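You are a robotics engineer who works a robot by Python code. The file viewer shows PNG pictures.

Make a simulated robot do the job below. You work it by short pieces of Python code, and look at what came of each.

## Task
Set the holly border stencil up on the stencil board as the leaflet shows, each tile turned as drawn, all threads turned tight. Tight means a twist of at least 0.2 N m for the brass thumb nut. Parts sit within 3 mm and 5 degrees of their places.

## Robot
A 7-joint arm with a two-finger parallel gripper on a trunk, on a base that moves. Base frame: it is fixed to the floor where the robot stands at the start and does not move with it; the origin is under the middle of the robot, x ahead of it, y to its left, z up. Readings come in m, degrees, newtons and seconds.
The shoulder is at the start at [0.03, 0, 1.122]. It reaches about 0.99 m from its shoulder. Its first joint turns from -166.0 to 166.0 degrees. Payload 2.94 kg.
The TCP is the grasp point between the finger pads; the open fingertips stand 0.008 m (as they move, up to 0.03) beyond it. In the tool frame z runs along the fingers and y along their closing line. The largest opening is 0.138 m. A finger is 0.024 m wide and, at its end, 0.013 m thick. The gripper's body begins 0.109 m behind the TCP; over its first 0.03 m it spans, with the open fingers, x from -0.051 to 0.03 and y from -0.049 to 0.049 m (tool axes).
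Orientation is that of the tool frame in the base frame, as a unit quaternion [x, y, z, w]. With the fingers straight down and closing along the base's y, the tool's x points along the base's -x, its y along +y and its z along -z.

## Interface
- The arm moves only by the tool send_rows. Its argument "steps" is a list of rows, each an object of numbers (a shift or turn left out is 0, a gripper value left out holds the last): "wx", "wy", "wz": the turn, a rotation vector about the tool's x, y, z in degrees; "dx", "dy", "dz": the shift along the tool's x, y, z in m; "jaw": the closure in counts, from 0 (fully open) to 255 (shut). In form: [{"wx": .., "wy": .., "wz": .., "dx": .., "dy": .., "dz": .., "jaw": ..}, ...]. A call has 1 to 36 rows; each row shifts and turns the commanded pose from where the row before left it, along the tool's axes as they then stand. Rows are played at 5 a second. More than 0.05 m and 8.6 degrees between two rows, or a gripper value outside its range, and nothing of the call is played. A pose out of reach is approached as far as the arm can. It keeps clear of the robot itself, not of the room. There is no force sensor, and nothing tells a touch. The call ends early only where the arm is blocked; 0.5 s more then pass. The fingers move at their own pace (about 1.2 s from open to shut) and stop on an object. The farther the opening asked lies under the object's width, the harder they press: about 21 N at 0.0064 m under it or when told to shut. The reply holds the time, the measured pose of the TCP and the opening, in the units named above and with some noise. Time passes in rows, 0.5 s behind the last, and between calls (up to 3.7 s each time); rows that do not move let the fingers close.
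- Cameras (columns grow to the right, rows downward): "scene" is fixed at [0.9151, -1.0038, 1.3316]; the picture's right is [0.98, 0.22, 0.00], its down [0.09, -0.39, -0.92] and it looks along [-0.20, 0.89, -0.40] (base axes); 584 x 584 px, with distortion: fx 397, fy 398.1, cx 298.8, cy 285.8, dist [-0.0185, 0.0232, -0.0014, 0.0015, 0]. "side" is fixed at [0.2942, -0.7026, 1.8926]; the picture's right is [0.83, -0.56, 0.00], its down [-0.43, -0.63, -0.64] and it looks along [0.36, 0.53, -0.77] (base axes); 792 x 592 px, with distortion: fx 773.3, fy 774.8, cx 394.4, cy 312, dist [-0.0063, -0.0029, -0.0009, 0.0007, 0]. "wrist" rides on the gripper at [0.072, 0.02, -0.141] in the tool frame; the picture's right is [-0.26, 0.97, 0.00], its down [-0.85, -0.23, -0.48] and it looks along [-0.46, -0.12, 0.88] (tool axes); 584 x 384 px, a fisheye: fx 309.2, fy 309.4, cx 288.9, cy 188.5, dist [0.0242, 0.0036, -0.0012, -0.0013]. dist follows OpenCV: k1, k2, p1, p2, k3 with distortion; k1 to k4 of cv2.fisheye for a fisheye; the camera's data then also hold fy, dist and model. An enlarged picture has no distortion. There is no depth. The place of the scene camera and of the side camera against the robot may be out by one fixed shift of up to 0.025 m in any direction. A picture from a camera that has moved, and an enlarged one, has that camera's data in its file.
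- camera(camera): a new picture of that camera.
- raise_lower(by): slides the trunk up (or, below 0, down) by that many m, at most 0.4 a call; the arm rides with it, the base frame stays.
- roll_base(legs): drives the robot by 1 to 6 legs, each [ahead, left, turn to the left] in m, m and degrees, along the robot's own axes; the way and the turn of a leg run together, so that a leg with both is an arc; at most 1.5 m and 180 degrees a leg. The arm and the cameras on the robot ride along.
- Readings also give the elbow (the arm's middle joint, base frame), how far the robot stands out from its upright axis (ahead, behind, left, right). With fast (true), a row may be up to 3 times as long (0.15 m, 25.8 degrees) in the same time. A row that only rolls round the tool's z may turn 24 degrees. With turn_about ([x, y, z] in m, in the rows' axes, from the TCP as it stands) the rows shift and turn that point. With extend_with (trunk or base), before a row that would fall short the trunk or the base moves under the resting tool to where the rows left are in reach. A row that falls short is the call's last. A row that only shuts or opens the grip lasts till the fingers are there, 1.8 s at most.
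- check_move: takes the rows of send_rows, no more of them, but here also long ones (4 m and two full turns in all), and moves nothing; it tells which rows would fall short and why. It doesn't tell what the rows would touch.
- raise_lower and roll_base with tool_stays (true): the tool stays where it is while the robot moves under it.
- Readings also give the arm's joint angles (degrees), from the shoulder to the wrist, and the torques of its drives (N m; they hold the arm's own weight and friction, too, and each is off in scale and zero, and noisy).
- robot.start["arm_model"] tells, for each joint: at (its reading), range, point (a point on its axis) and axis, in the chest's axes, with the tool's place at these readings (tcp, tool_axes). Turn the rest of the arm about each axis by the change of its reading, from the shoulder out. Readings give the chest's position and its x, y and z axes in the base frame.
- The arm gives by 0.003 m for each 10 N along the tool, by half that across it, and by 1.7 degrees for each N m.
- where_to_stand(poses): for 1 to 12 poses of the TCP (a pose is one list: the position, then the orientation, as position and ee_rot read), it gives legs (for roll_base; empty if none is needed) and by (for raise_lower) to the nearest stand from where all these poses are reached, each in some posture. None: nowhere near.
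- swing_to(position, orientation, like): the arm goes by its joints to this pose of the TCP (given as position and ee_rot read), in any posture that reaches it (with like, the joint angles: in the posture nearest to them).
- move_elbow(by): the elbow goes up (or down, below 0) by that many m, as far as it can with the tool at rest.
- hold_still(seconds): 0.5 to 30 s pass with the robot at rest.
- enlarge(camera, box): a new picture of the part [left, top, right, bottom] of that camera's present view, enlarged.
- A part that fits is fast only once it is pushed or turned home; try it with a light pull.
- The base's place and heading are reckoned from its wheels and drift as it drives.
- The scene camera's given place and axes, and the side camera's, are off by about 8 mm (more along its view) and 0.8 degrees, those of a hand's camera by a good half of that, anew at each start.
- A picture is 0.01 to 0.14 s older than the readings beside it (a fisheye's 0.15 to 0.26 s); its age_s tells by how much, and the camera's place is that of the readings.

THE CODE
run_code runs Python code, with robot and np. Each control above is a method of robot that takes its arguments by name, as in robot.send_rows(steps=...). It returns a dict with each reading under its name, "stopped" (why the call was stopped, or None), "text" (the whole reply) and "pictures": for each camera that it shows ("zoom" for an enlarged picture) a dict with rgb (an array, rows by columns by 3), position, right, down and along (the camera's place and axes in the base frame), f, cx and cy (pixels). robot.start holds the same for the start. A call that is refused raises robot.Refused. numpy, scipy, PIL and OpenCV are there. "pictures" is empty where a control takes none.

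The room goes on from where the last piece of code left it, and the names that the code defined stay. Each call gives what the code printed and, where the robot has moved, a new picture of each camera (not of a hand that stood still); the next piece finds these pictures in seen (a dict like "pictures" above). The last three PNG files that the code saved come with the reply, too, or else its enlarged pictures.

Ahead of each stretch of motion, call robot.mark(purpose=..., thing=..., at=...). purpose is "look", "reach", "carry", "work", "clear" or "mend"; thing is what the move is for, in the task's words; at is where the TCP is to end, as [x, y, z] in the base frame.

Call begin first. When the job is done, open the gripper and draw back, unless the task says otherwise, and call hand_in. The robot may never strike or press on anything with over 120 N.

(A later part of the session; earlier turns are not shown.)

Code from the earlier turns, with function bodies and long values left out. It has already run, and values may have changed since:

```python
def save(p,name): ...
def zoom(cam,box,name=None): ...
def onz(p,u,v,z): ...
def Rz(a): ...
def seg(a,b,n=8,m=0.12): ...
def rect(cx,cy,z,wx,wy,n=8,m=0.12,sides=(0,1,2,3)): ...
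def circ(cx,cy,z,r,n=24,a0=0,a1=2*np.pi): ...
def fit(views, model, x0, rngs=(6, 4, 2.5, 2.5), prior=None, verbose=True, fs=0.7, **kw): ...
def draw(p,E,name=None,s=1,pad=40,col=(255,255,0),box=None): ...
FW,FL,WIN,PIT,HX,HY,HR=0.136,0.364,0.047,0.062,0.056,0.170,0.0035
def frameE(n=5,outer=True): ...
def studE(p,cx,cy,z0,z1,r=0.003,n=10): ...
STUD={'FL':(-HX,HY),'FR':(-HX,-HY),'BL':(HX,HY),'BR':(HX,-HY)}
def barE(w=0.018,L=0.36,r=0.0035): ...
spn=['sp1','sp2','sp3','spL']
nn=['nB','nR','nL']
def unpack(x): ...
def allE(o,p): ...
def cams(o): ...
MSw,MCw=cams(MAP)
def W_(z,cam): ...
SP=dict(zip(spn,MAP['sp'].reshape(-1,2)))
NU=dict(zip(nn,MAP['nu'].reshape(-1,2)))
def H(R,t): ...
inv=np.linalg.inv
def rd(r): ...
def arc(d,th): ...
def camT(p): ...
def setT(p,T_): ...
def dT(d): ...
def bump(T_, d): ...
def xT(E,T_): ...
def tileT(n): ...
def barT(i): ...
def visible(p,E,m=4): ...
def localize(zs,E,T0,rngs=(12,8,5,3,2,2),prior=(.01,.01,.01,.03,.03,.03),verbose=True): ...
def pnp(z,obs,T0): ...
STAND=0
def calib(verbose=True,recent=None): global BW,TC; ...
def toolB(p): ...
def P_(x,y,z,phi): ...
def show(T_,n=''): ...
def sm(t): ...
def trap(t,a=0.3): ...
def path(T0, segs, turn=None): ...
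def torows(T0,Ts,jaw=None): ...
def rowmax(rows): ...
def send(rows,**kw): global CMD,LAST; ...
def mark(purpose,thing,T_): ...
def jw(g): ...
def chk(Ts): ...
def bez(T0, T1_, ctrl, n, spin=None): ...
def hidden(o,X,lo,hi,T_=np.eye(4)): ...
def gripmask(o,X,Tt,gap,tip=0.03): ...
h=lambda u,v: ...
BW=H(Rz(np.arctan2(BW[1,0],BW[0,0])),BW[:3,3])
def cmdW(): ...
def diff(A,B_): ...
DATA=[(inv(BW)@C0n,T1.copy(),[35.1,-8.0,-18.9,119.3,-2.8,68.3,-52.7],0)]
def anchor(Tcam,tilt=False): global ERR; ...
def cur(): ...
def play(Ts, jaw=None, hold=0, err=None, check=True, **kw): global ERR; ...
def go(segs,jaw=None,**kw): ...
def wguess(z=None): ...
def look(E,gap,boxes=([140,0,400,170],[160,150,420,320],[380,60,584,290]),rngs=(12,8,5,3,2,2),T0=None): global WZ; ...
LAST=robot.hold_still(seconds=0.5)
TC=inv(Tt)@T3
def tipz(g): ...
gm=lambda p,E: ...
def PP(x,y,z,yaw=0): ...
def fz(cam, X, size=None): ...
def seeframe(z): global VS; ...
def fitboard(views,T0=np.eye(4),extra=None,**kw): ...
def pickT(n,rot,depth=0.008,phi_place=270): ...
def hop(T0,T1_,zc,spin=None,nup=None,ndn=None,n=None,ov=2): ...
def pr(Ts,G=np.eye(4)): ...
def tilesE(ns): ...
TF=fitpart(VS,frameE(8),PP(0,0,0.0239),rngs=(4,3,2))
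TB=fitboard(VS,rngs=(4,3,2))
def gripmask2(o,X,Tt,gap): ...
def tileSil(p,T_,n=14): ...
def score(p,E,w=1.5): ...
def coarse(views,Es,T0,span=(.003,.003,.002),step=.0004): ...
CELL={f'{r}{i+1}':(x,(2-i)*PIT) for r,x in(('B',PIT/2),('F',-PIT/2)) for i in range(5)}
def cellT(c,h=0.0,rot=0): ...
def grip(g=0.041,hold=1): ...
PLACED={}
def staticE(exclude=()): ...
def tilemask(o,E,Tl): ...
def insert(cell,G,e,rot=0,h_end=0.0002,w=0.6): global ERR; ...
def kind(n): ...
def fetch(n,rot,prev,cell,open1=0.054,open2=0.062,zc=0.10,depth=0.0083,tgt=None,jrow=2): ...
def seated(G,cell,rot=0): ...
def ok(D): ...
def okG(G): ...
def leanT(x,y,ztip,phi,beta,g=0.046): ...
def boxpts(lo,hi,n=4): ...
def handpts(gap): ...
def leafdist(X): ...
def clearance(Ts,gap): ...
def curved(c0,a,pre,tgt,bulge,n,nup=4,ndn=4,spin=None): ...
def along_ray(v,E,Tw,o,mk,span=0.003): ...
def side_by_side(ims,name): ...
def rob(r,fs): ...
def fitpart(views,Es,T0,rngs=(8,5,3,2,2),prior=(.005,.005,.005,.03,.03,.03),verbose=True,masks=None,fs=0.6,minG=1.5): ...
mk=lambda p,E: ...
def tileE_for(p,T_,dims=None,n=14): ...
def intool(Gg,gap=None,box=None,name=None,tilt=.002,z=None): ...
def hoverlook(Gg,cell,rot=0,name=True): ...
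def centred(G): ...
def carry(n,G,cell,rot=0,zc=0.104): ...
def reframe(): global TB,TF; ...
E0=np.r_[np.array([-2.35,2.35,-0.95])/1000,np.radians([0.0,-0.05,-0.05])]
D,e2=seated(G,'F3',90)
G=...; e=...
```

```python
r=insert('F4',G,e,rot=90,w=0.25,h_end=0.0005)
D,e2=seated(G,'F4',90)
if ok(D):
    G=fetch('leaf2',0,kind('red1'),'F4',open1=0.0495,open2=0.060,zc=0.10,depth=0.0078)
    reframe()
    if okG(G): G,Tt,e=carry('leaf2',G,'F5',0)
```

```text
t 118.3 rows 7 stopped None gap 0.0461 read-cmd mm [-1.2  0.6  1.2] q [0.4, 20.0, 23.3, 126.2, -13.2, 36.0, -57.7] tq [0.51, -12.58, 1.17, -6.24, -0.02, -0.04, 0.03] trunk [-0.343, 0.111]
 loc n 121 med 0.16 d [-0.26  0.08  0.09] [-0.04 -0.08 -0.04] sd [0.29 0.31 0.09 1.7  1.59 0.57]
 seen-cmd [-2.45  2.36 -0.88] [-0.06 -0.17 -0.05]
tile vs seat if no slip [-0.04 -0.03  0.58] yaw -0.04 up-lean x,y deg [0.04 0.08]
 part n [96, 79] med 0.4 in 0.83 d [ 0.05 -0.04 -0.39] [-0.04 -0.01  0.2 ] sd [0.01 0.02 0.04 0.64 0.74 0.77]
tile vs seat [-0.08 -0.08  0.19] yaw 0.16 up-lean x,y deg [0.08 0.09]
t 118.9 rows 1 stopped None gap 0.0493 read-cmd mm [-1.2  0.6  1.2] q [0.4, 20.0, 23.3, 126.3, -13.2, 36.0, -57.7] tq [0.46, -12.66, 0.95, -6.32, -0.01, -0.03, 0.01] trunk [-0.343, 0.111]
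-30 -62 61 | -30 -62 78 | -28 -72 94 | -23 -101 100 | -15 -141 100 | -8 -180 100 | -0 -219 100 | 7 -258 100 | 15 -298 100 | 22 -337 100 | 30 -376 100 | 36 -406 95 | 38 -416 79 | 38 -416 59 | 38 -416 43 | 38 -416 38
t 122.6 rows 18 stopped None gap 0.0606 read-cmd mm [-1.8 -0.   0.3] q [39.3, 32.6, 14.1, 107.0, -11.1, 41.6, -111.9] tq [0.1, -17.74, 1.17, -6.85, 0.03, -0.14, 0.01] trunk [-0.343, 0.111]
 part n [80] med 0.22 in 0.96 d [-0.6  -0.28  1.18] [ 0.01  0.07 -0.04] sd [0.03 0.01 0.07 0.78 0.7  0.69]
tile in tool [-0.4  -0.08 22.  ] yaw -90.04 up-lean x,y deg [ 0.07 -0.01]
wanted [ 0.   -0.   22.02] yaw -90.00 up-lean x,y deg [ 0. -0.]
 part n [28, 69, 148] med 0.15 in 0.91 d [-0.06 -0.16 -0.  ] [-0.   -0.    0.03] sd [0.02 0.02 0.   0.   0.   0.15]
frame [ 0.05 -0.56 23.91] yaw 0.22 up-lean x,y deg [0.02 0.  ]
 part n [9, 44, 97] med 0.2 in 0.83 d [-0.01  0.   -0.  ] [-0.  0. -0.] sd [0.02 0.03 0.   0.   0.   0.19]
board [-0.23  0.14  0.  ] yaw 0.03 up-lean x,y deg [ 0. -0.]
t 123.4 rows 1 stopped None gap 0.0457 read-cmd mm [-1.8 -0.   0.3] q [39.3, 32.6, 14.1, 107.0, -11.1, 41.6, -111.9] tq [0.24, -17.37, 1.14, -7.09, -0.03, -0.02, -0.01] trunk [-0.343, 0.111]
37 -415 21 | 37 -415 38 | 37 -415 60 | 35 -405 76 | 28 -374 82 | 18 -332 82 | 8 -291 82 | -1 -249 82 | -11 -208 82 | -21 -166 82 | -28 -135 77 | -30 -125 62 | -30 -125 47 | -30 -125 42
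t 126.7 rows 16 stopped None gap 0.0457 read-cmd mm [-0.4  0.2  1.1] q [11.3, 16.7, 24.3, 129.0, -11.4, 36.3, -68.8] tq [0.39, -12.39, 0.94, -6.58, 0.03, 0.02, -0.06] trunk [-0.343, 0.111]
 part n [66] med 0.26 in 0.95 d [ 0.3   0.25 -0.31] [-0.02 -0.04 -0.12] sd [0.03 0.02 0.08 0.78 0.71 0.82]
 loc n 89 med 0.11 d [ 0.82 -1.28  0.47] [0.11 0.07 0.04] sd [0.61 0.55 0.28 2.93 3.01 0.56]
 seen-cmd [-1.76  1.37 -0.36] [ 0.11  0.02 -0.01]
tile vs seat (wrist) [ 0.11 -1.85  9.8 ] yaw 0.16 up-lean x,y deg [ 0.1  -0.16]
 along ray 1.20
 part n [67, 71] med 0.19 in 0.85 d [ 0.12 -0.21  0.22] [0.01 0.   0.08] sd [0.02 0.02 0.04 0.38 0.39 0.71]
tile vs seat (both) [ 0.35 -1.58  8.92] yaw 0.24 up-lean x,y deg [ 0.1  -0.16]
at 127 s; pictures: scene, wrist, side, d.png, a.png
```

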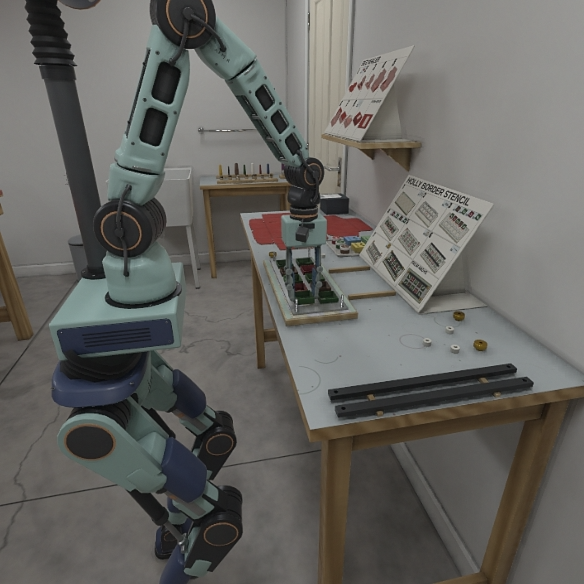

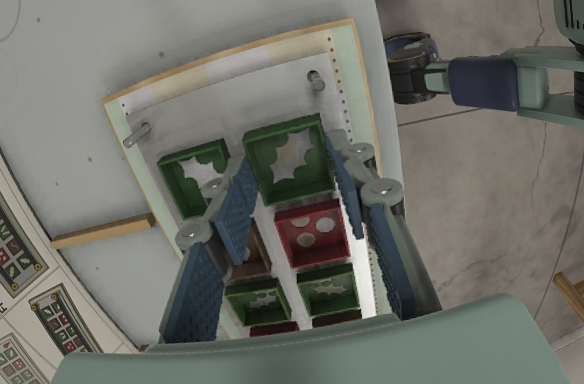

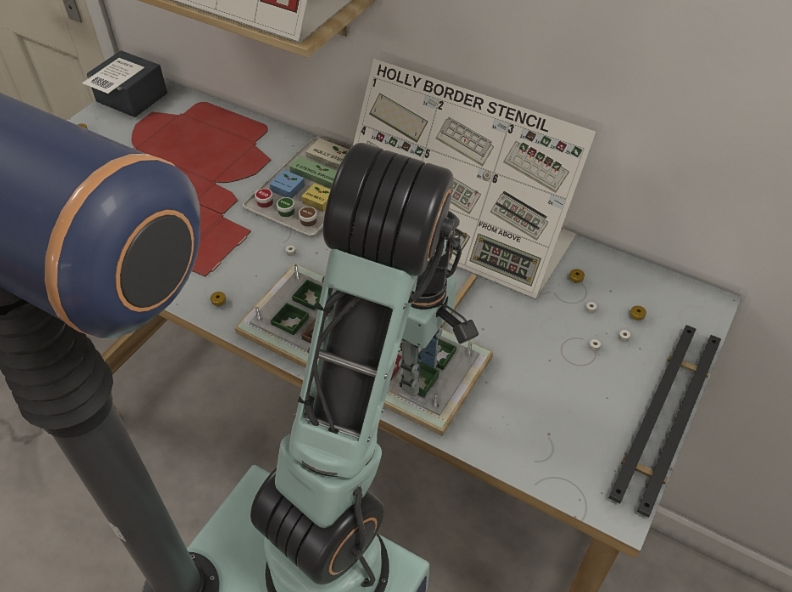

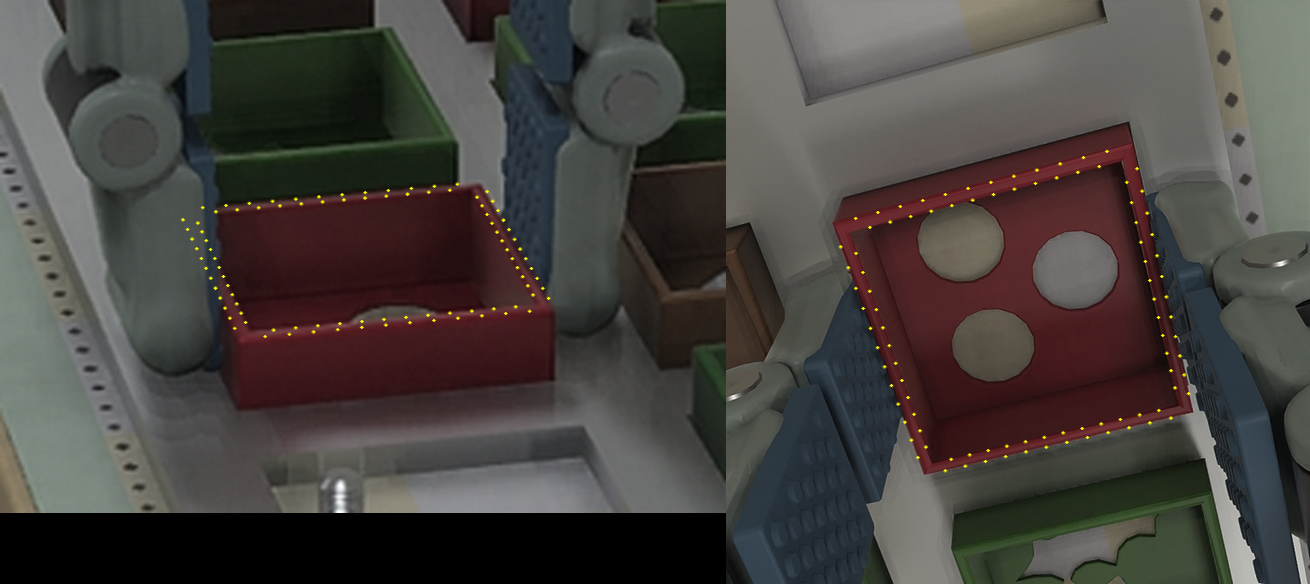

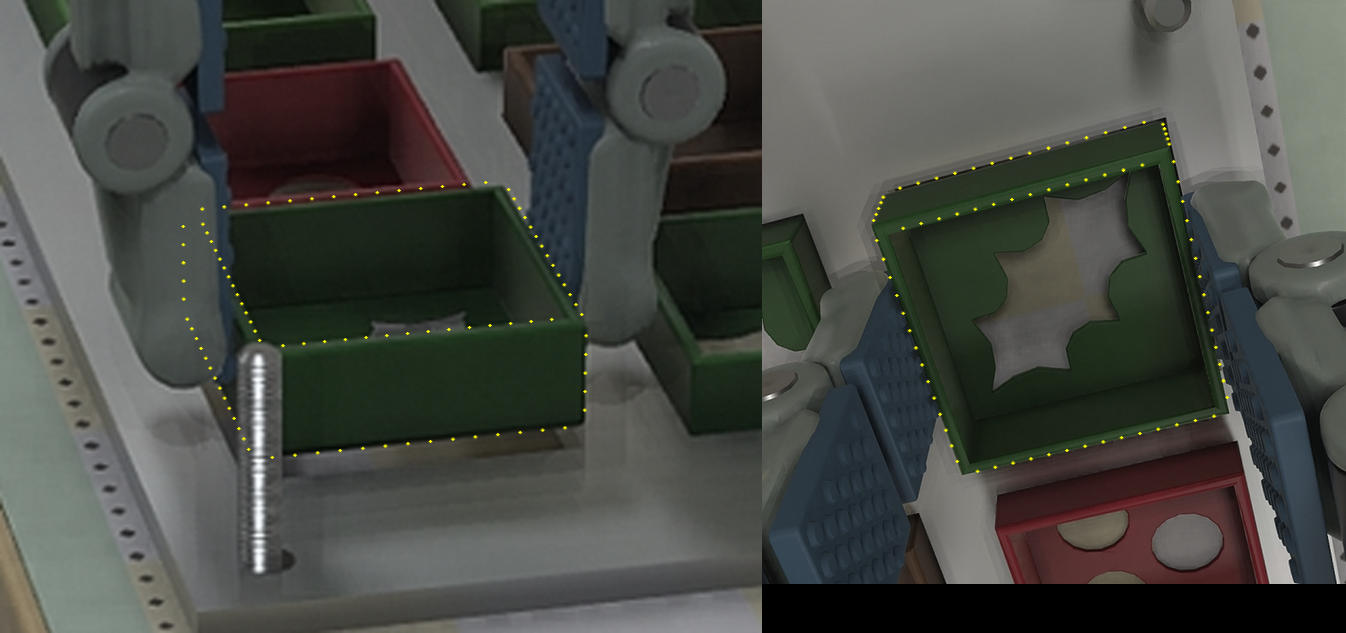

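```python
Tw=Tt@G; v1=fz('side',Tw[:3,3]); v2=fz('scene',Tw[:3,3])
mk=lambda p,E: gripmask2(p['position'],E,Tt,0.046)|tilemask(p['position'],E,list(PLACED.values()))
T3_=fitpart([v1,v2],[tileE_for(v1,Tw),tileE_for(v2,Tw)],Tw,rngs=(4,3,2),prior=(.001,.001,.001,.001,.001,.004),masks=mk); show(inv(cellT('F5'))@T3_,'fixed cams')
T4_=fitpart([v1,v2],frameE(10),TF,rngs=(3,2,2),prior=(.001,.001,1e-5,1e-5,1e-5,.0003),masks=lambda p,E: mk(p,E)|tilemask(p['position'],E,[Tw])); show(T4_,'frame')
draw(v1,np.vstack([xT(tileE_for(v1,T3_),T3_),xT(rect(*CELL['F5'],0,WIN,WIN,10),TF)]),'a.png',s=3,pad=50)
print([ (diff(M@inv(TC),C)[:3]*1000).round(1) for C,M,q,st in DATA[-10:]])
```

```text
part n [50, 71] med 0.21 in 0.89 d [ 0.04  0.59 -0.28] [ 0.    0.01 -0.02] sd [0.04 0.03 0.04 0.39 0.39 1.09]
fixed cams [ 0.38 -0.99  8.65] yaw 0.22 up-lean x,y deg [ 0.11 -0.16]
 part n [64, 126] med 0.21 in 0.87 d [-0.05 -0.09  0.  ] [-0.  0. -0.] sd [0.02 0.02 0.   0.   0.   0.1 ]
frame [ 0.01 -0.65 23.91] yaw 0.22 up-lean x,y deg [0.02 0.  ]
[array([-2.2,  2.3, -0.2]), array([-2.7,  2.6, -0.9]), array([-3.1,  1.8, -0.8]), array([-1.9,  1.9, -1. ]), array([-1.8,  1.9, -0.7]), array([-2.3,  2.8, -0.9]), array([-2.4,  2.3, -1.1]), array([-2.7,  2.5, -1. ]), array([-2.4,  2.4, -0.9]), array([-1.8,  1.4, -0.4])]
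at 127 s; pictures: a.png
```

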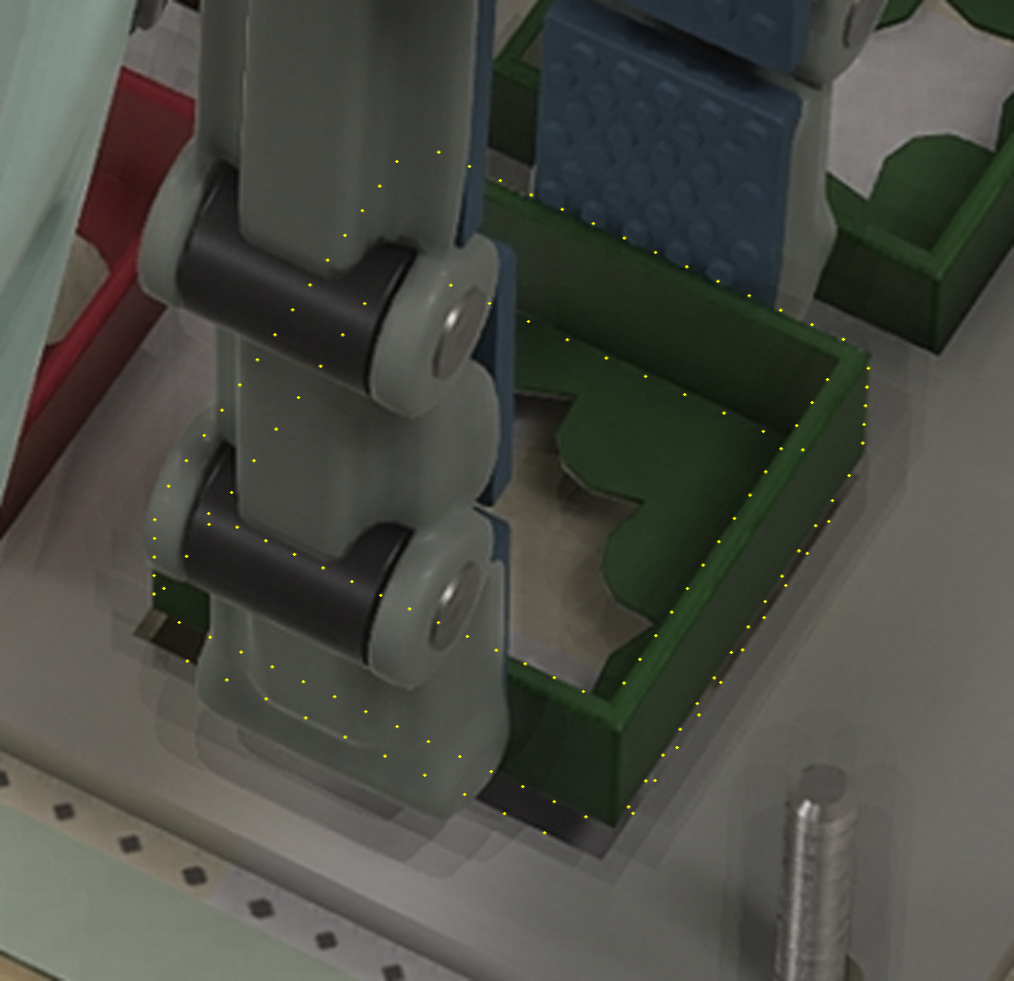

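```python
e_=e.copy(); e_[1]+=0.00043; e_[2]-=0.0002
r=insert('F5',G,e_,rot=0,w=0.45,h_end=0.0005)
D,e2=seated(G,'F5',0)
save(fz('side',cellT('F5')[:3,3],0.6),'a.png')
```

```text
t 128.2 rows 7 stopped None gap 0.0457 read-cmd mm [-1.8  1.5  2.5] q [10.6, 17.8, 23.9, 129.3, -12.3, 34.9, -67.8] tq [0.43, -12.1, 1.18, -5.76, 0.01, 0.09, -0.02] trunk [-0.343, 0.111]
 loc n 88 med 0.13 d [ 1.   -0.48  0.4 ] [0.15 0.1  0.3 ] sd [0.6  0.54 0.26 3.02 3.07 0.57]
 seen-cmd [-1.71  2.09 -0.22] [0.2  0.09 0.26]
tile vs seat if no slip [0.34 0.04 1.05] yaw 0.30 up-lean x,y deg [ 0.1  -0.15]
 part n [88, 73] med 0.4 in 0.88 d [ 0.24  0.59 -0.94] [-0.08  0.02  0.12] sd [0.02 0.02 0.04 0.65 0.75 0.8 ]
tile vs seat [0.58 0.62 0.11] yaw 0.42 up-lean x,y deg [ 0.12 -0.07]
at 128 s; pictures: scene, wrist, side, d.png, a.png
```

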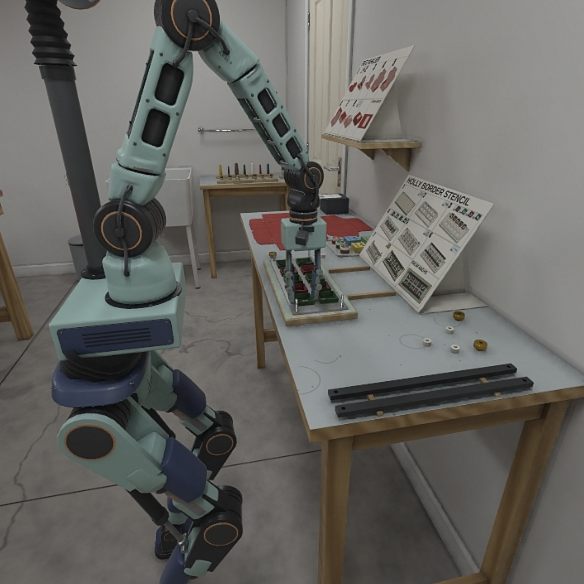

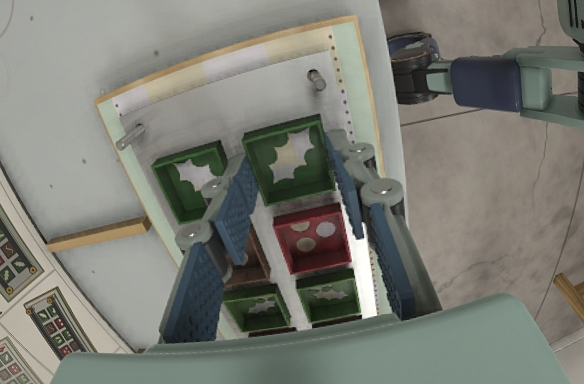

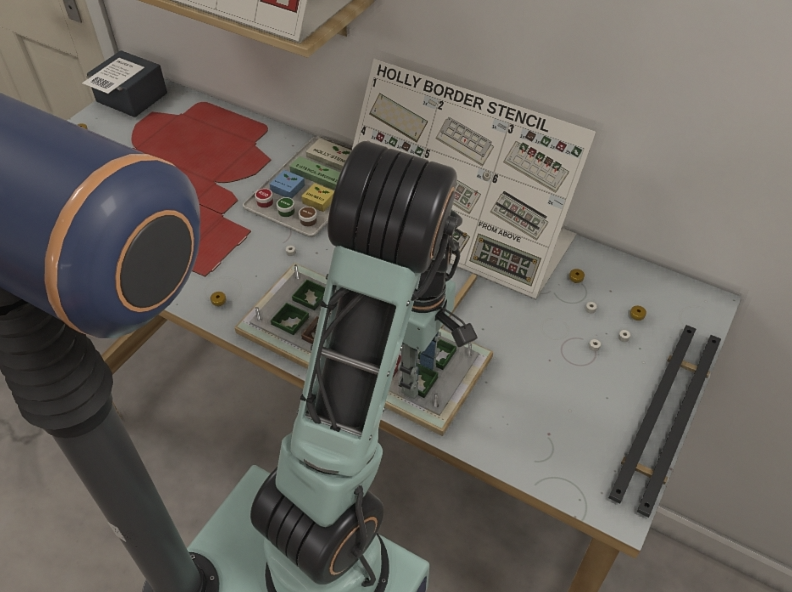

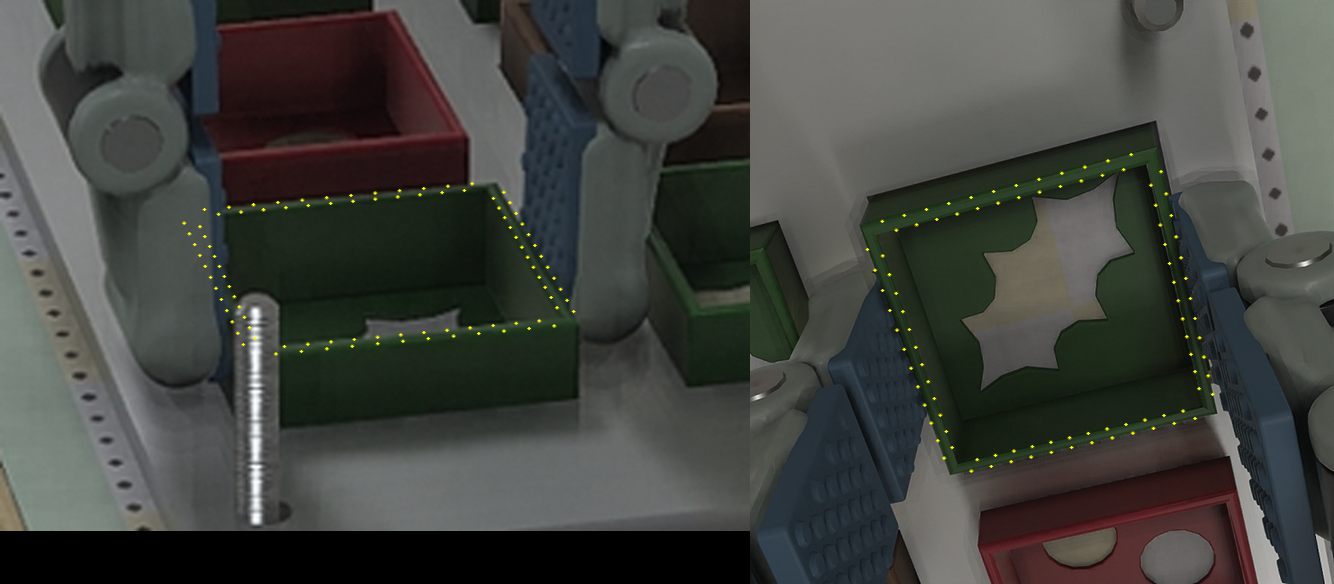

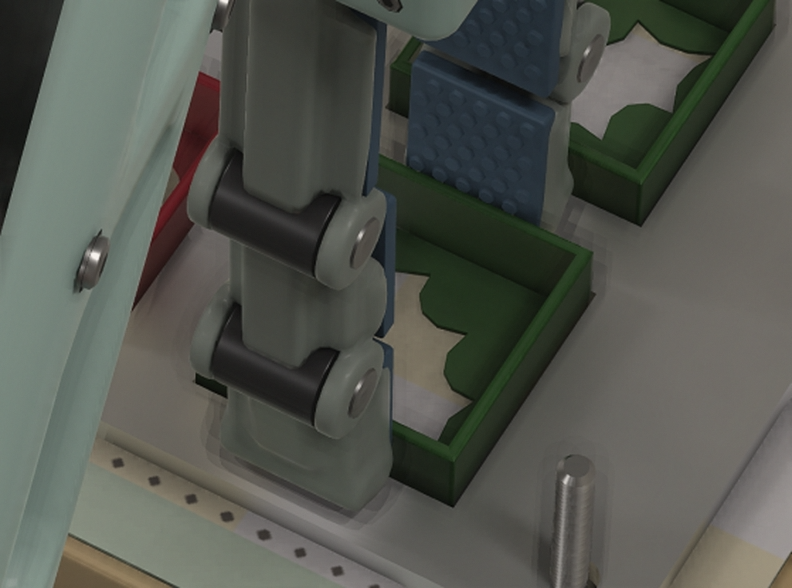

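```python
def cylE(p,T_,r,z0,z1,top=True,bot=True,n=20,rt=None,rb=None,ns=6):
    o=(inv(T_)@np.r_[p['position'],1])[:3]; a=np.arctan2(o[1],o[0]); E=[]
    for s in(-1,1): c=r*np.array([np.cos(a+s*np.pi/2),np.sin(a+s*np.pi/2)]); E.append(seg([*c,z0],[*c,z1],ns,0.15))
    if top: E.append(circ(0,0,z1,rt or r,n,a+np.pi/2+.1,a+3*np.pi/2))
    if bot: E.append(circ(0,0,z0,rb or r,n,a-np.pi/2+.1,a+np.pi/2))
    return np.vstack(E)
SD=[0.009,0.011,0.0034,0.0088]
def spE(p,T_,d=None):
    r,h_,ri,rt=d if d is not None else SD
    return np.vstack([cylE(p,T_,r,-h_,0,rt=rt,rb=rt),circ(0,0,-0.0003,ri,20)])
def m(x,i):
    p=[MSw,MCw][i]
    return np.vstack([xT(spE(p,PP(*SP[n],x[4]),x[:4]),PP(*SP[n],x[4])) for n in spn])
x=fit([MSw,MCw],m,[0.009,0.011,0.0034,0.0088,0.0108],rngs=(3,2,2)); print(x*1000); SD=list(x[:4]); SPZ=x[4]
ND=[0.014,0.011,0.0032,0.008,0.016]
def nutE(p,T_,d=None):
    r,h_,ri,rc,ht=d if d is not None else ND
    o=(inv(T_)@np.r_[p['position'],1])[:3]; a=np.arctan2(o[1],o[0])
    E=[cylE(p,T_,r,-h_,0,rt=r-0.0003,rb=r-0.0003),circ(0,0,0,ri,20)]
    if o[2]<0.8*np.hypot(*o[:2]): E.append(circ(0,0,-ht,rc,8,a-.6,a+.6))
    return np.vstack(E)
def m2(x,i):
    p=[MSw,MCw][i]
    return np.vstack([xT(nutE(p,PP(*NU[n],x[5]),x[:5]),PP(*NU[n],x[5])) for n in nn])
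x2=fit([MSw,MCw],m2,[0.0137,0.011,0.0032,0.009,0.016,0.0159],rngs=(4,3,2,2)); print(x2*1000); ND=list(x2[:5]); NUZ=x2[5]
E=np.vstack([m(x,1),m2(x2,1)]); draw(MCw,E,'a.png',s=3,box=[1130,430,1430,730])
print('tray',[onz(MSw,*uv,0.008) for uv in[(720,215),(750,205),(322,35),(880,70)]])
```

```text
n [283, 286] of [288, 288] med px 0.24
[ 8.9205 11.2155  3.3635  8.7894 10.761 ]
  n [216, 239] of [216, 240] med px 0.37
[12.9209 10.382   3.2307 13.7218 13.7439 15.6675]
tray [array([0.1657, 0.2215, 0.008 ]), array([0.1742, 0.2159, 0.008 ]), array([0.1691, 0.3812, 0.008 ]), array([0.2472, 0.2149, 0.008 ])]
at 128 s; pictures: a.png
```

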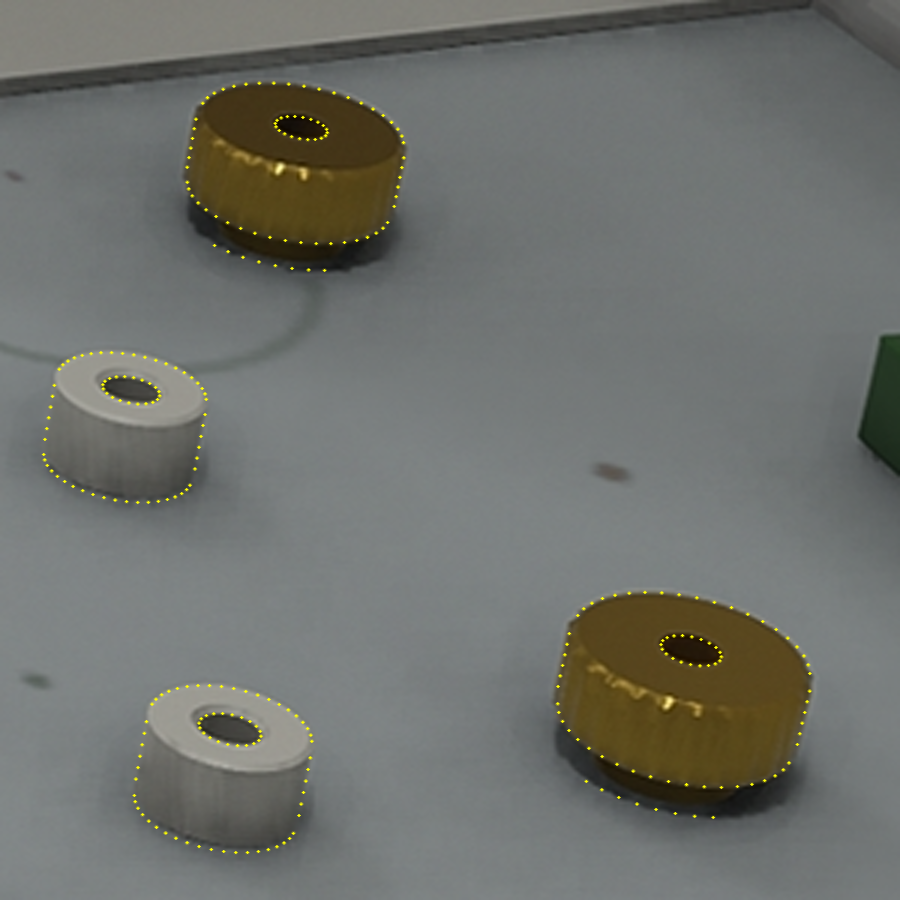

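```python
SD=[0.00893,0.0105,0.0034,0.0087]; ND=[0.01295,0.0104,0.0032,0.009,0.0157]
RBOX=[245,115,335,205]
def round_intool(Ef,Gg,name=None,z=None,box=RBOX,gap=None,span=(.003,.003,.0024)):
    z=z or setT(zoom('wrist',box),TC); gap=gap or LAST['finger_gap']
    mk=lambda p,E: gripmask2(p['position'],E,np.eye(4),gap)
    E=Ef(z,Gg); Ec=E[~mk(z,xT(E,Gg))]
    G_=coarse([z],[Ec],Gg,span=span,step=0.0003)
    G_=fitpart([z],Ef(z,G_),G_,rngs=(6,4,3,2),prior=(.002,.002,.001,.002,.002,1e-5),masks=mk,fs=1.0)
    if name: draw(z,xT(Ef(z,G_),G_),name,box=[0,0,584,584])
    return G_,z
EP=E0+np.r_[-0.0004,0,0.0002,0,0,0]   # at the loose parts on the right
def fetch_round(xy,ztop,Ef,depth,width,thing,prev,open1,open2,zc=0.10,phi=270,err=None,Ts=None):
    tgt=P_(xy[0],xy[1],ztop-depth+tipz(width),phi)
    Ts=hop(cur(),tgt,zc) if Ts is None else Ts; pr(Ts); assert clearance(Ts,open2)>0.015
    mark('clear',prev,bump(cur(),np.r_[0,0,0.04,0,0,0])); send([{'jaw':jw(open1)}])
    mark('reach',thing,tgt); play(Ts,jaw={3:jw(open2)} if abs(open1-open2)>0.003 else None,hold=2,err=EP if err is None else err)
    Gg=inv(cur())@PP(*xy,ztop); G,z=round_intool(Ef,Gg,name='a.png'); show(G,'in tool'); show(Gg,'wanted'); return G
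if ok(D):
    PLACED['F5']=cellT('F5')
    G=fetch_round(SP['sp3'],0.0107,spE,0.0078,0.018,'spacer',kind('leaf2'),0.0495,0.030)
    MS2=[fz('side',[0,y,.03]) for y in(-.1,.11)]
    side_by_side([m_['rgb'] for m_ in MS2[::-1]],'b.png'); save(fz('scene',[0,-.05,.03]),'c.png')
```

```text
-30 -124 62 | -30 -124 78 | -22 -132 95 | 2 -155 100 | 34 -185 100 | 66 -215 100 | 98 -246 100 | 130 -276 100 | 162 -307 100 | 186 -329 94 | 194 -337 77 | 194 -337 55 | 194 -337 38 | 194 -337 32
 clearance leaflet, wall, shelf mm [ 97. 190. 366.]
t 128.8 rows 1 stopped None gap 0.0493 read-cmd mm [-1.9  1.5  2.5] q [10.5, 17.8, 23.8, 129.3, -12.2, 34.9, -67.4] tq [0.12, -11.1, 0.57, -6.81, -0.11, 0.09, 0.07] trunk [-0.343, 0.111]
t 132.1 rows 16 stopped None gap 0.0301 read-cmd mm [-1.   1.4 -0.2] q [24.3, 49.0, 16.5, 77.6, -14.9, 55.4, -94.5] tq [0.65, -23.11, 1.77, -7.71, -0.03, -0.11, 0.02] trunk [-0.343, 0.111]
 part n [72] med 0.33 in 0.9 d [ 0.72  0.15 -1.61] [-0.02 -0.05  0.  ] sd [0.04 0.01 0.1  0.75 0.77 0.  ]
in tool [ 0.72  1.35 18.81] yaw -90.00 up-lean x,y deg [-0.05  0.02]
wanted [-0.    0.   21.62] yaw -90.00 up-lean x,y deg [ 0. -0.]
at 132 s; pictures: scene, wrist, side, a.png, b.png, c.png
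```

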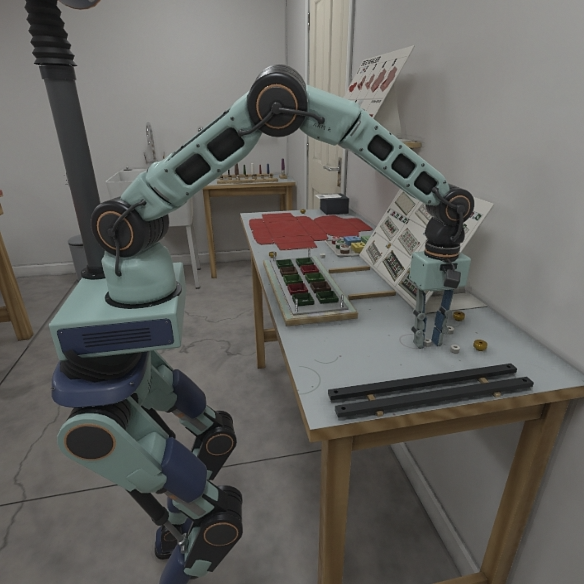

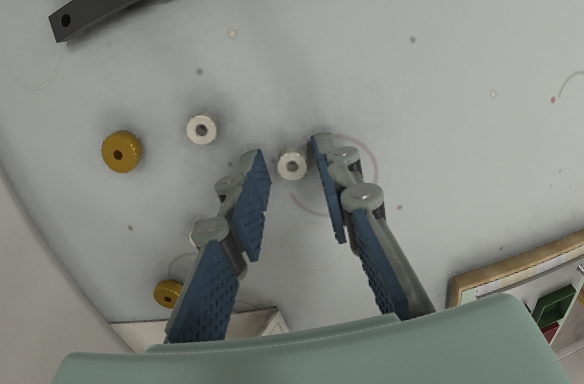

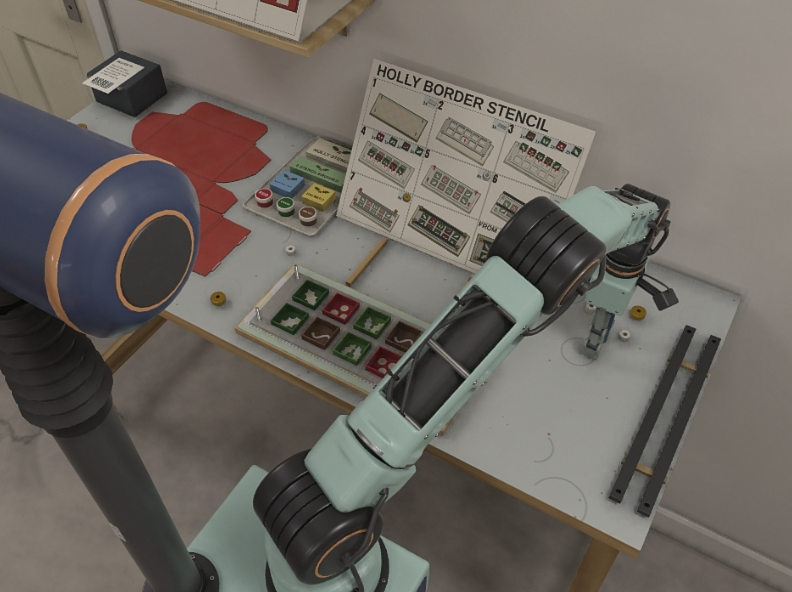

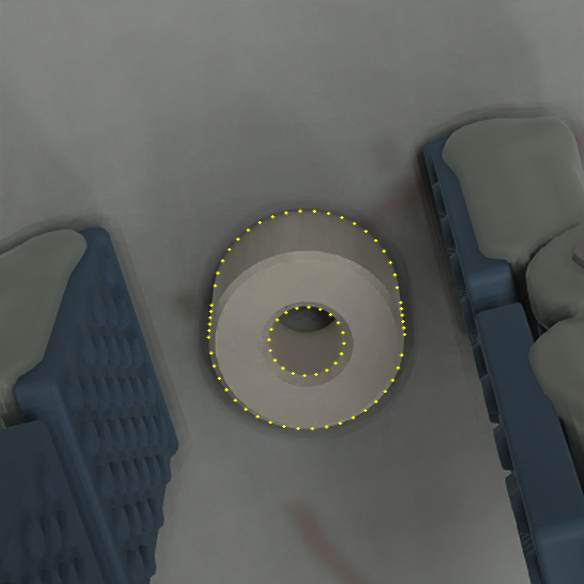

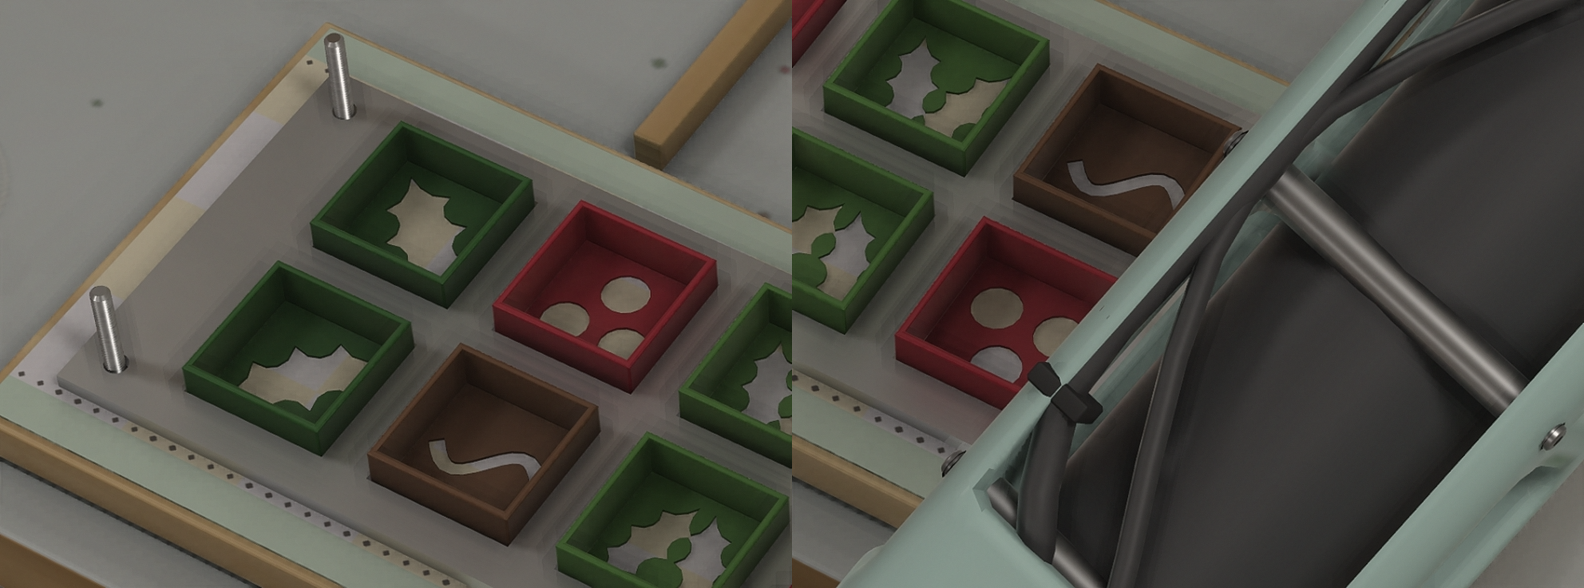

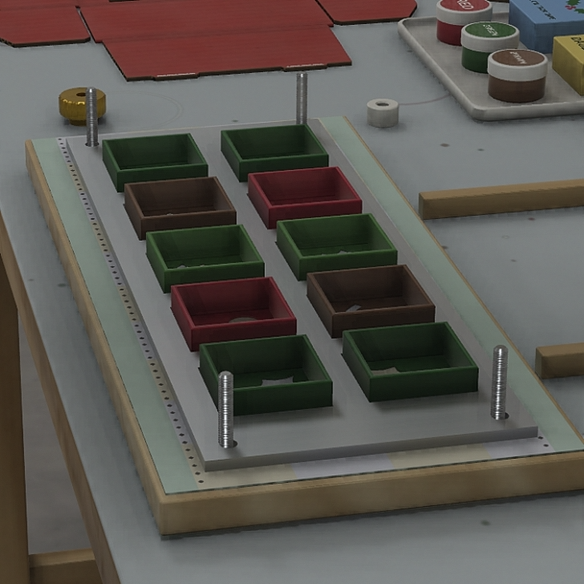

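```python
def fixz(G,zt):
    # slide along the wrist camera's ray to the known depth
    o=TC[:3,3]; d=G[:3,3]-o; return H(G[:3,:3],o+d*(zt-o[2])/d[2])
def studT(k,z): return PP(*(TB@[*STUD[k],0,1])[:2],z)
STOP=0.0541
def studsE(p,ks=STUD,z0=0.026,z1=0.052): return np.vstack([studE(p,*studT(k,0)[:2,3],z0,z1,0.00295,12) for k in ks])
def placedE(p,cells):
    E=[]
    for c in cells:
        T_=PLACED[c]; e=tileE_for(p,T_,n=8); e=e[e[:,2]>-0.003]; E.append(xT(e,T_))
    return np.vstack(E)
def remeasure_tiles(views):
    for c in PLACED:
        T0=PLACED[c]; others=[T_ for k,T_ in PLACED.items() if k!=c]
        Es=[(lambda e:e[e[:,2]>-0.003])(tileE_for(p,T0)) for p in views]
        T_=fitpart(views,Es,T0,rngs=(3,2,2),prior=(.0005,.0005,.0003,.001,.001,.005),masks=lambda p,E:tilemask(p['position'],E,others),verbose=False)
        PLACED[c]=T_; show(inv(cellT(c))@T_,c)
remeasure_tiles(MS2+[fz('scene',[0,-.05,.03])])
SMASK=[]
def hover_round(Gg,Ef,k,zb,name='a.png',side=True,rad=0.009,hgt=0.011):
    gap=LAST['finger_gap']; z=setT(zoom('wrist',RBOX),TC)
    G_,z=round_intool(Ef,Gg,z=z,span=(.002,.002,0)); G_=fixz(G_,Gg[2,3])
    T0=wguess(); zs=[zoom('wrist',[170,0,410,200]),zoom('wrist',[150,150,430,320])]
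    o=T0[:3,3]; Tw=cur()@G_
    def occl(p,E,Tt):
        m=gripmask2(p['position'],E,Tt,gap)|hidden(p['position'],E,[-rad-.001,-rad-.001,-hgt-.001],[rad+.001,rad+.001,.001],Tt@G_)
        for lo,hi,T_ in SMASK: m|=hidden(p['position'],E,lo,hi,T_)
        return m
    p0=setT(z,T0); E1=staticE(); E1=E1[~tilemask(o,E1,list(PLACED.values()))&(np.abs(E1[:,1])>0.15)|(np.abs(E1[:,0])>0.066)&~tilemask(o,E1,list(PLACED.values()))]
    E=np.vstack([E1,placedE(p0,PLACED),studsE(p0,z0=STZ0)]); E=E[~occl(p0,E,cur())]
    Tc=localize(zs,E,T0,rngs=(8,5,3,2,2)); Tt=Tc@inv(TC)
    e=diff(Tt,cmdW()); DATA.append((cmdW(),Tc.copy(),LAST['joint angles'],STAND)); print(' seen-cmd',(e[:3]*1000).round(2),np.degrees(e[3:]).round(2))
    Tw=Tt@G_; ref=studT(k,zb); show(inv(ref)@Tw,'vs stud (wrist)')
    vs=[fz('scene',Tw[:3,3],0.7)]+([fz('side',Tw[:3,3],0.7)] if side else [])
    mk=lambda p,E: gripmask2(p['position'],E,Tt,gap)
    zw=setT(z,Tc); Tw=along_ray(vs[0],Ef(vs[0],Tw),Tw,Tc[:3,3],mk,span=0.002); allv=[zw]+vs
    T2_=fitpart(allv,[Ef(p,Tw) for p in allv],Tw,rngs=(4,3,2),prior=(.001,.001,.001,.002,.002,1e-5),masks=mk,fs=0.8)
    show(inv(ref)@T2_,'vs stud (all)')
    ims=[draw(p,np.vstack([xT(Ef(p,T2_),T2_),studsE(p,[k],z0=STZ0)]),s=3 if p.get('cam') else 1,pad=45 if p.get('cam') else 150) for p in allv]
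    side_by_side(ims,name)
    return inv(Tt)@T2_,Tt,e
STZ0=0.026
def carry_round(G,Ef,k,width,hgt,thing,zc=0.108,Ts=None,zt=None,g=None,**kw):
    G=fixz(G,zt); G[1,3]=0.0003; G[:3,:3]=(inv(cur())@np.eye(4))[:3,:3] if kw.pop('flat',False) else Rz(-np.pi/2)@np.diag([1,-1,-1.])
    grip(width-0.005 if g is None else g,hold=0)
    hov=studT(k,STOP+0.0025+hgt)@inv(G); mark('carry',thing,hov)
    Ts=hop(cur(),hov,zc,ndn=3); pr(Ts,G); play(Ts,hold=2,err=E0)
    return hover_round(G,Ef,k,STOP+hgt,hgt=hgt,rad=width/2,**kw)
SD=[0.009,0.0106,0.0034,0.0087]
def spE(p,T_,d=None):
    r,h_,ri,rt=d if d is not None else SD
    return cylE(p,T_,r,-h_+.0002,-.0002,rt=r-0.00015,rb=r-0.00015)
G,Tt,e=carry_round(G,spE,'FR',0.018,0.0107,'spacer',zt=0.0216)
```

```text
B1 [-0.04  0.48 -0.02] yaw -0.07 up-lean x,y deg [0.02 0.03]
B2 [0.3  0.02 0.39] yaw -0.03 up-lean x,y deg [0.02 0.02]
B3 [ 0.43 -0.18  0.44] yaw -0.05 up-lean x,y deg [0.02 0.02]
B4 [-0.1   0.07  0.4 ] yaw -0.01 up-lean x,y deg [0.03 0.01]
B5 [0.14 0.36 0.29] yaw -0.22 up-lean x,y deg [0.01 0.  ]
F1 [-0.13  0.12  0.  ] yaw -0.05 up-lean x,y deg [0.01 0.03]
F2 [ 0.53 -0.1   0.36] yaw 0.03 up-lean x,y deg [0.01 0.02]
F3 [ 0.02 -0.3   0.32] yaw 0.05 up-lean x,y deg [0.02 0.02]
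F4 [-0.03 -0.36  0.45] yaw 0.12 up-lean x,y deg [0.02 0.01]
F5 [0.29 0.48 0.35] yaw -0.03 up-lean x,y deg [-0. -0.]
t 132.9 rows 1 stopped None gap 0.0173 read-cmd mm [-1.   1.4 -0.1] q [24.3, 49.0, 16.5, 77.7, -14.9, 55.4, -94.5] tq [0.28, -22.55, 1.8, -7.71, -0.01, -0.09, -0.02] trunk [-0.343, 0.111]
194 -336 17 | 194 -336 36 | 194 -336 61 | 185 -330 80 | 158 -313 86 | 123 -289 86 | 87 -265 86 | 51 -241 86 | 15 -217 86 | -20 -194 86 | -47 -176 82 | -56 -170 72 | -56 -170 67
t 136.0 rows 15 stopped None gap 0.0173 read-cmd mm [-1.3  0.8 -0.8] q [19.8, 9.0, 25.1, 133.9, -6.0, 38.0, -80.0] tq [0.58, -9.87, 0.56, -6.41, -0.01, -0.05, 0.0] trunk [-0.343, 0.111]
 part n [35] med 0.18 in 0.94 d [ 0.62  0.11 -1.83] [-0.01  0.01 -0.  ] sd [0.06 0.02 0.13 0.78 0.8  0.  ]
 loc n 179 med 0.17 d [ 3.04 -3.13 -0.07] [0.83 0.68 0.15] sd [0.39 0.42 0.41 2.22 1.74 0.61]
 seen-cmd [-1.18  1.33 -0.17] [0.83 0.63 0.1 ]
vs stud (wrist) [ 0.92 -0.32  3.3 ] yaw 0.15 up-lean x,y deg [ 0.69 -0.82]
 along ray 1.60
 part n [34, 31] med 0.59 in 0.8 d [-0.07 -0.44  0.41] [-0.   -0.01 -0.  ] sd [0.02 0.02 0.04 0.79 0.79 0.  ]
vs stud (all) [ 0.99 -0.09  2.26] yaw 0.15 up-lean x,y deg [ 0.68 -0.82]
at 136 s; pictures: scene, wrist, side, a.png
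```

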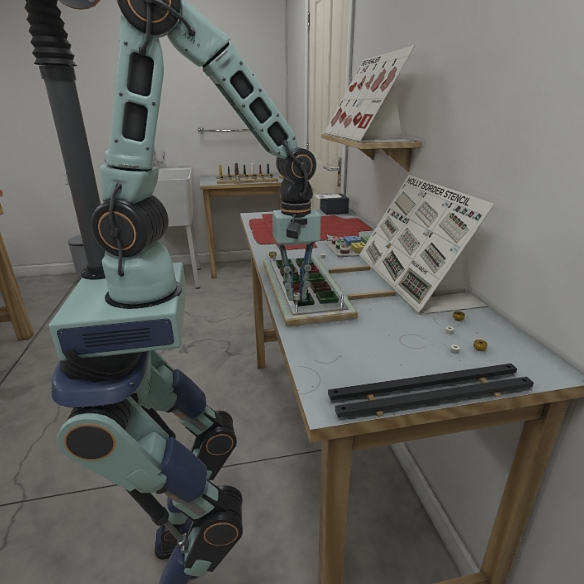

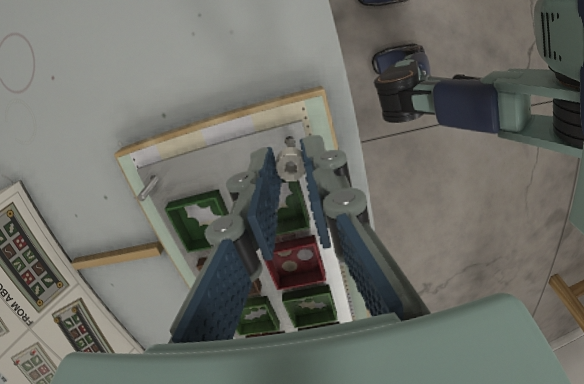

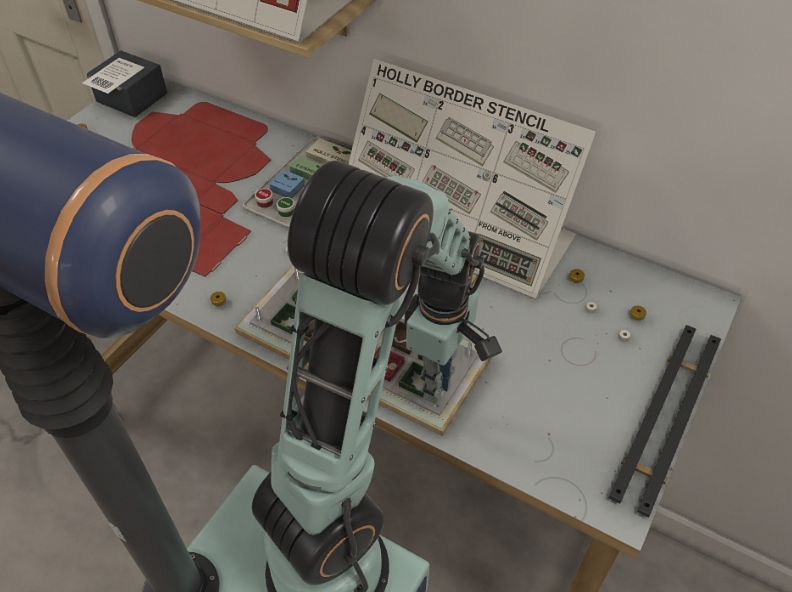

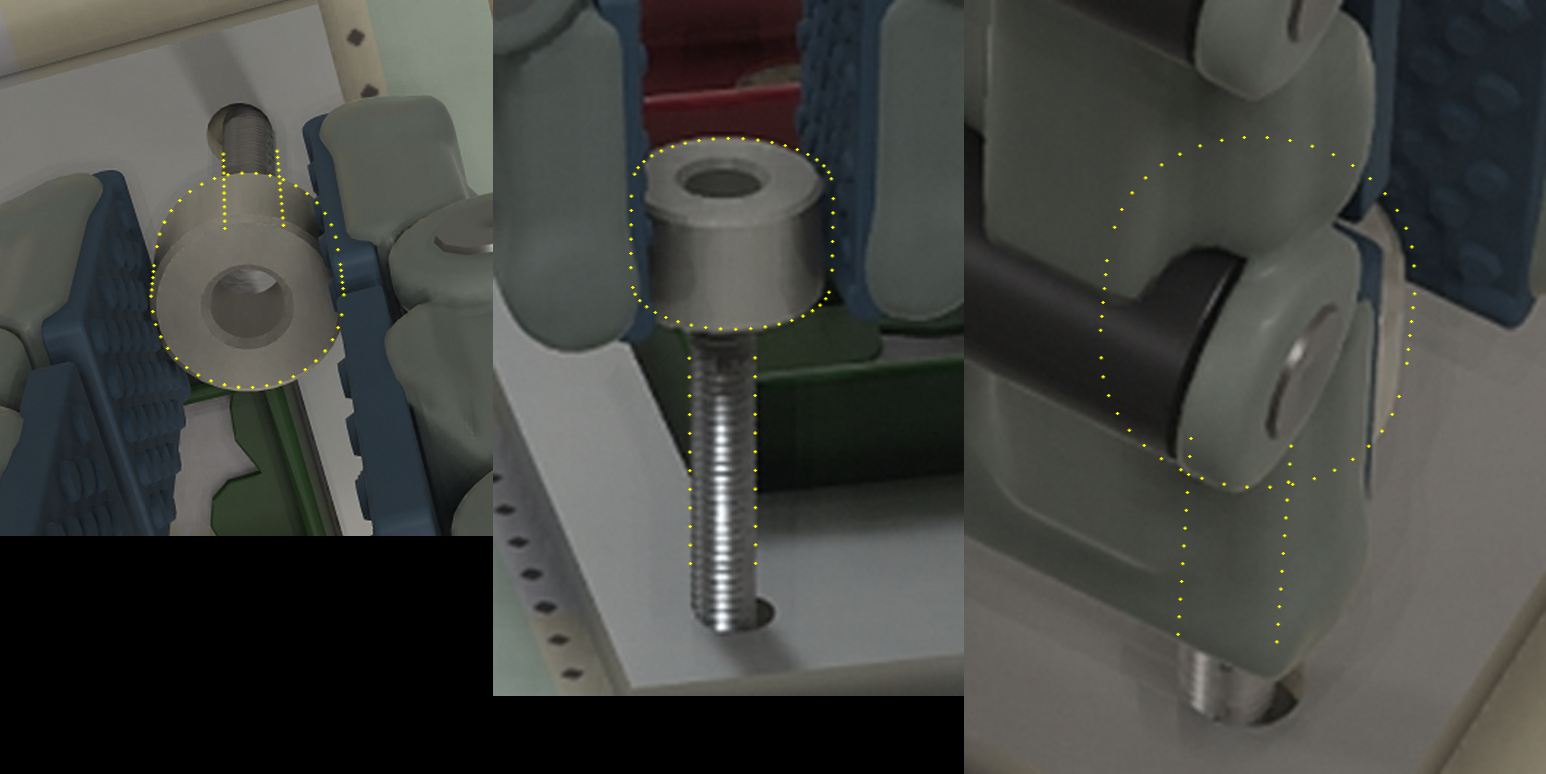

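```python
show(inv(BW)@rd(LAST),'read'); show(cmdW(),'cmd')
VS=[fz('side',[0,-.14,.024]),fz('side',[0,.13,.024]),fz('scene',[0,-.13,.024])]
mk=lambda p,E: tilemask(p['position'],E,list(PLACED.values()))|gripmask2(p['position'],E,cur(),LAST['finger_gap'])
FO=rect(0,0,0,FW,FL,40,0.02)
T_=fitpart(VS,FO,TF,rngs=(4,3,2,2),masks=mk,prior=(.001,.001,1e-5,1e-5,1e-5,.004)); show(T_,'frame'); show(TF,'old')
T2_=fitboard(VS,TB,rngs=(3,2),masks=mk); show(T2_,'board')
Tc=Tt@TC; zs=[zoom('wrist',[170,0,410,200]),zoom('wrist',[150,150,430,320])]
p0=setT(zs[0],Tc); E=np.vstack([staticE(),placedE(p0,PLACED),studsE(p0)])
draw(p0,E,'a.png',s=2,box=[0,0,584,584]); draw(setT(zs[1],Tc),E,'b.png',s=2,box=[0,0,584,584])
draw(VS[2],xT(FO,T_),'c.png',s=2,box=[0,0,584,584]);
```

```text
read [ -54.82 -171.92   89.07] yaw -90.03 up-lean x,y deg [-0.26 -0.02]
cmd [ -53.5  -172.74   89.85] yaw -89.95 up-lean x,y deg [0.05 0.  ]
 part n [49, 60, 123] med 0.1 in 0.92 d [-0.02  0.06 -0.  ] [ 0.  0. -0.] sd [0.02 0.01 0.   0.   0.   0.15]
frame [ 0.03 -0.5  23.91] yaw 0.22 up-lean x,y deg [0.02 0.  ]
old [ 0.05 -0.56 23.91] yaw 0.22 up-lean x,y deg [0.02 0.  ]
 part n [24, 36, 93] med 0.16 in 0.88 d [-0.01  0.05 -0.  ] [-0.  0.  0.] sd [0.02 0.02 0.   0.   0.   0.15]
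board [-0.24  0.2  -0.  ] yaw 0.03 up-lean x,y deg [ 0. -0.]
at 136 s; pictures: a.png, b.png, c.png
```

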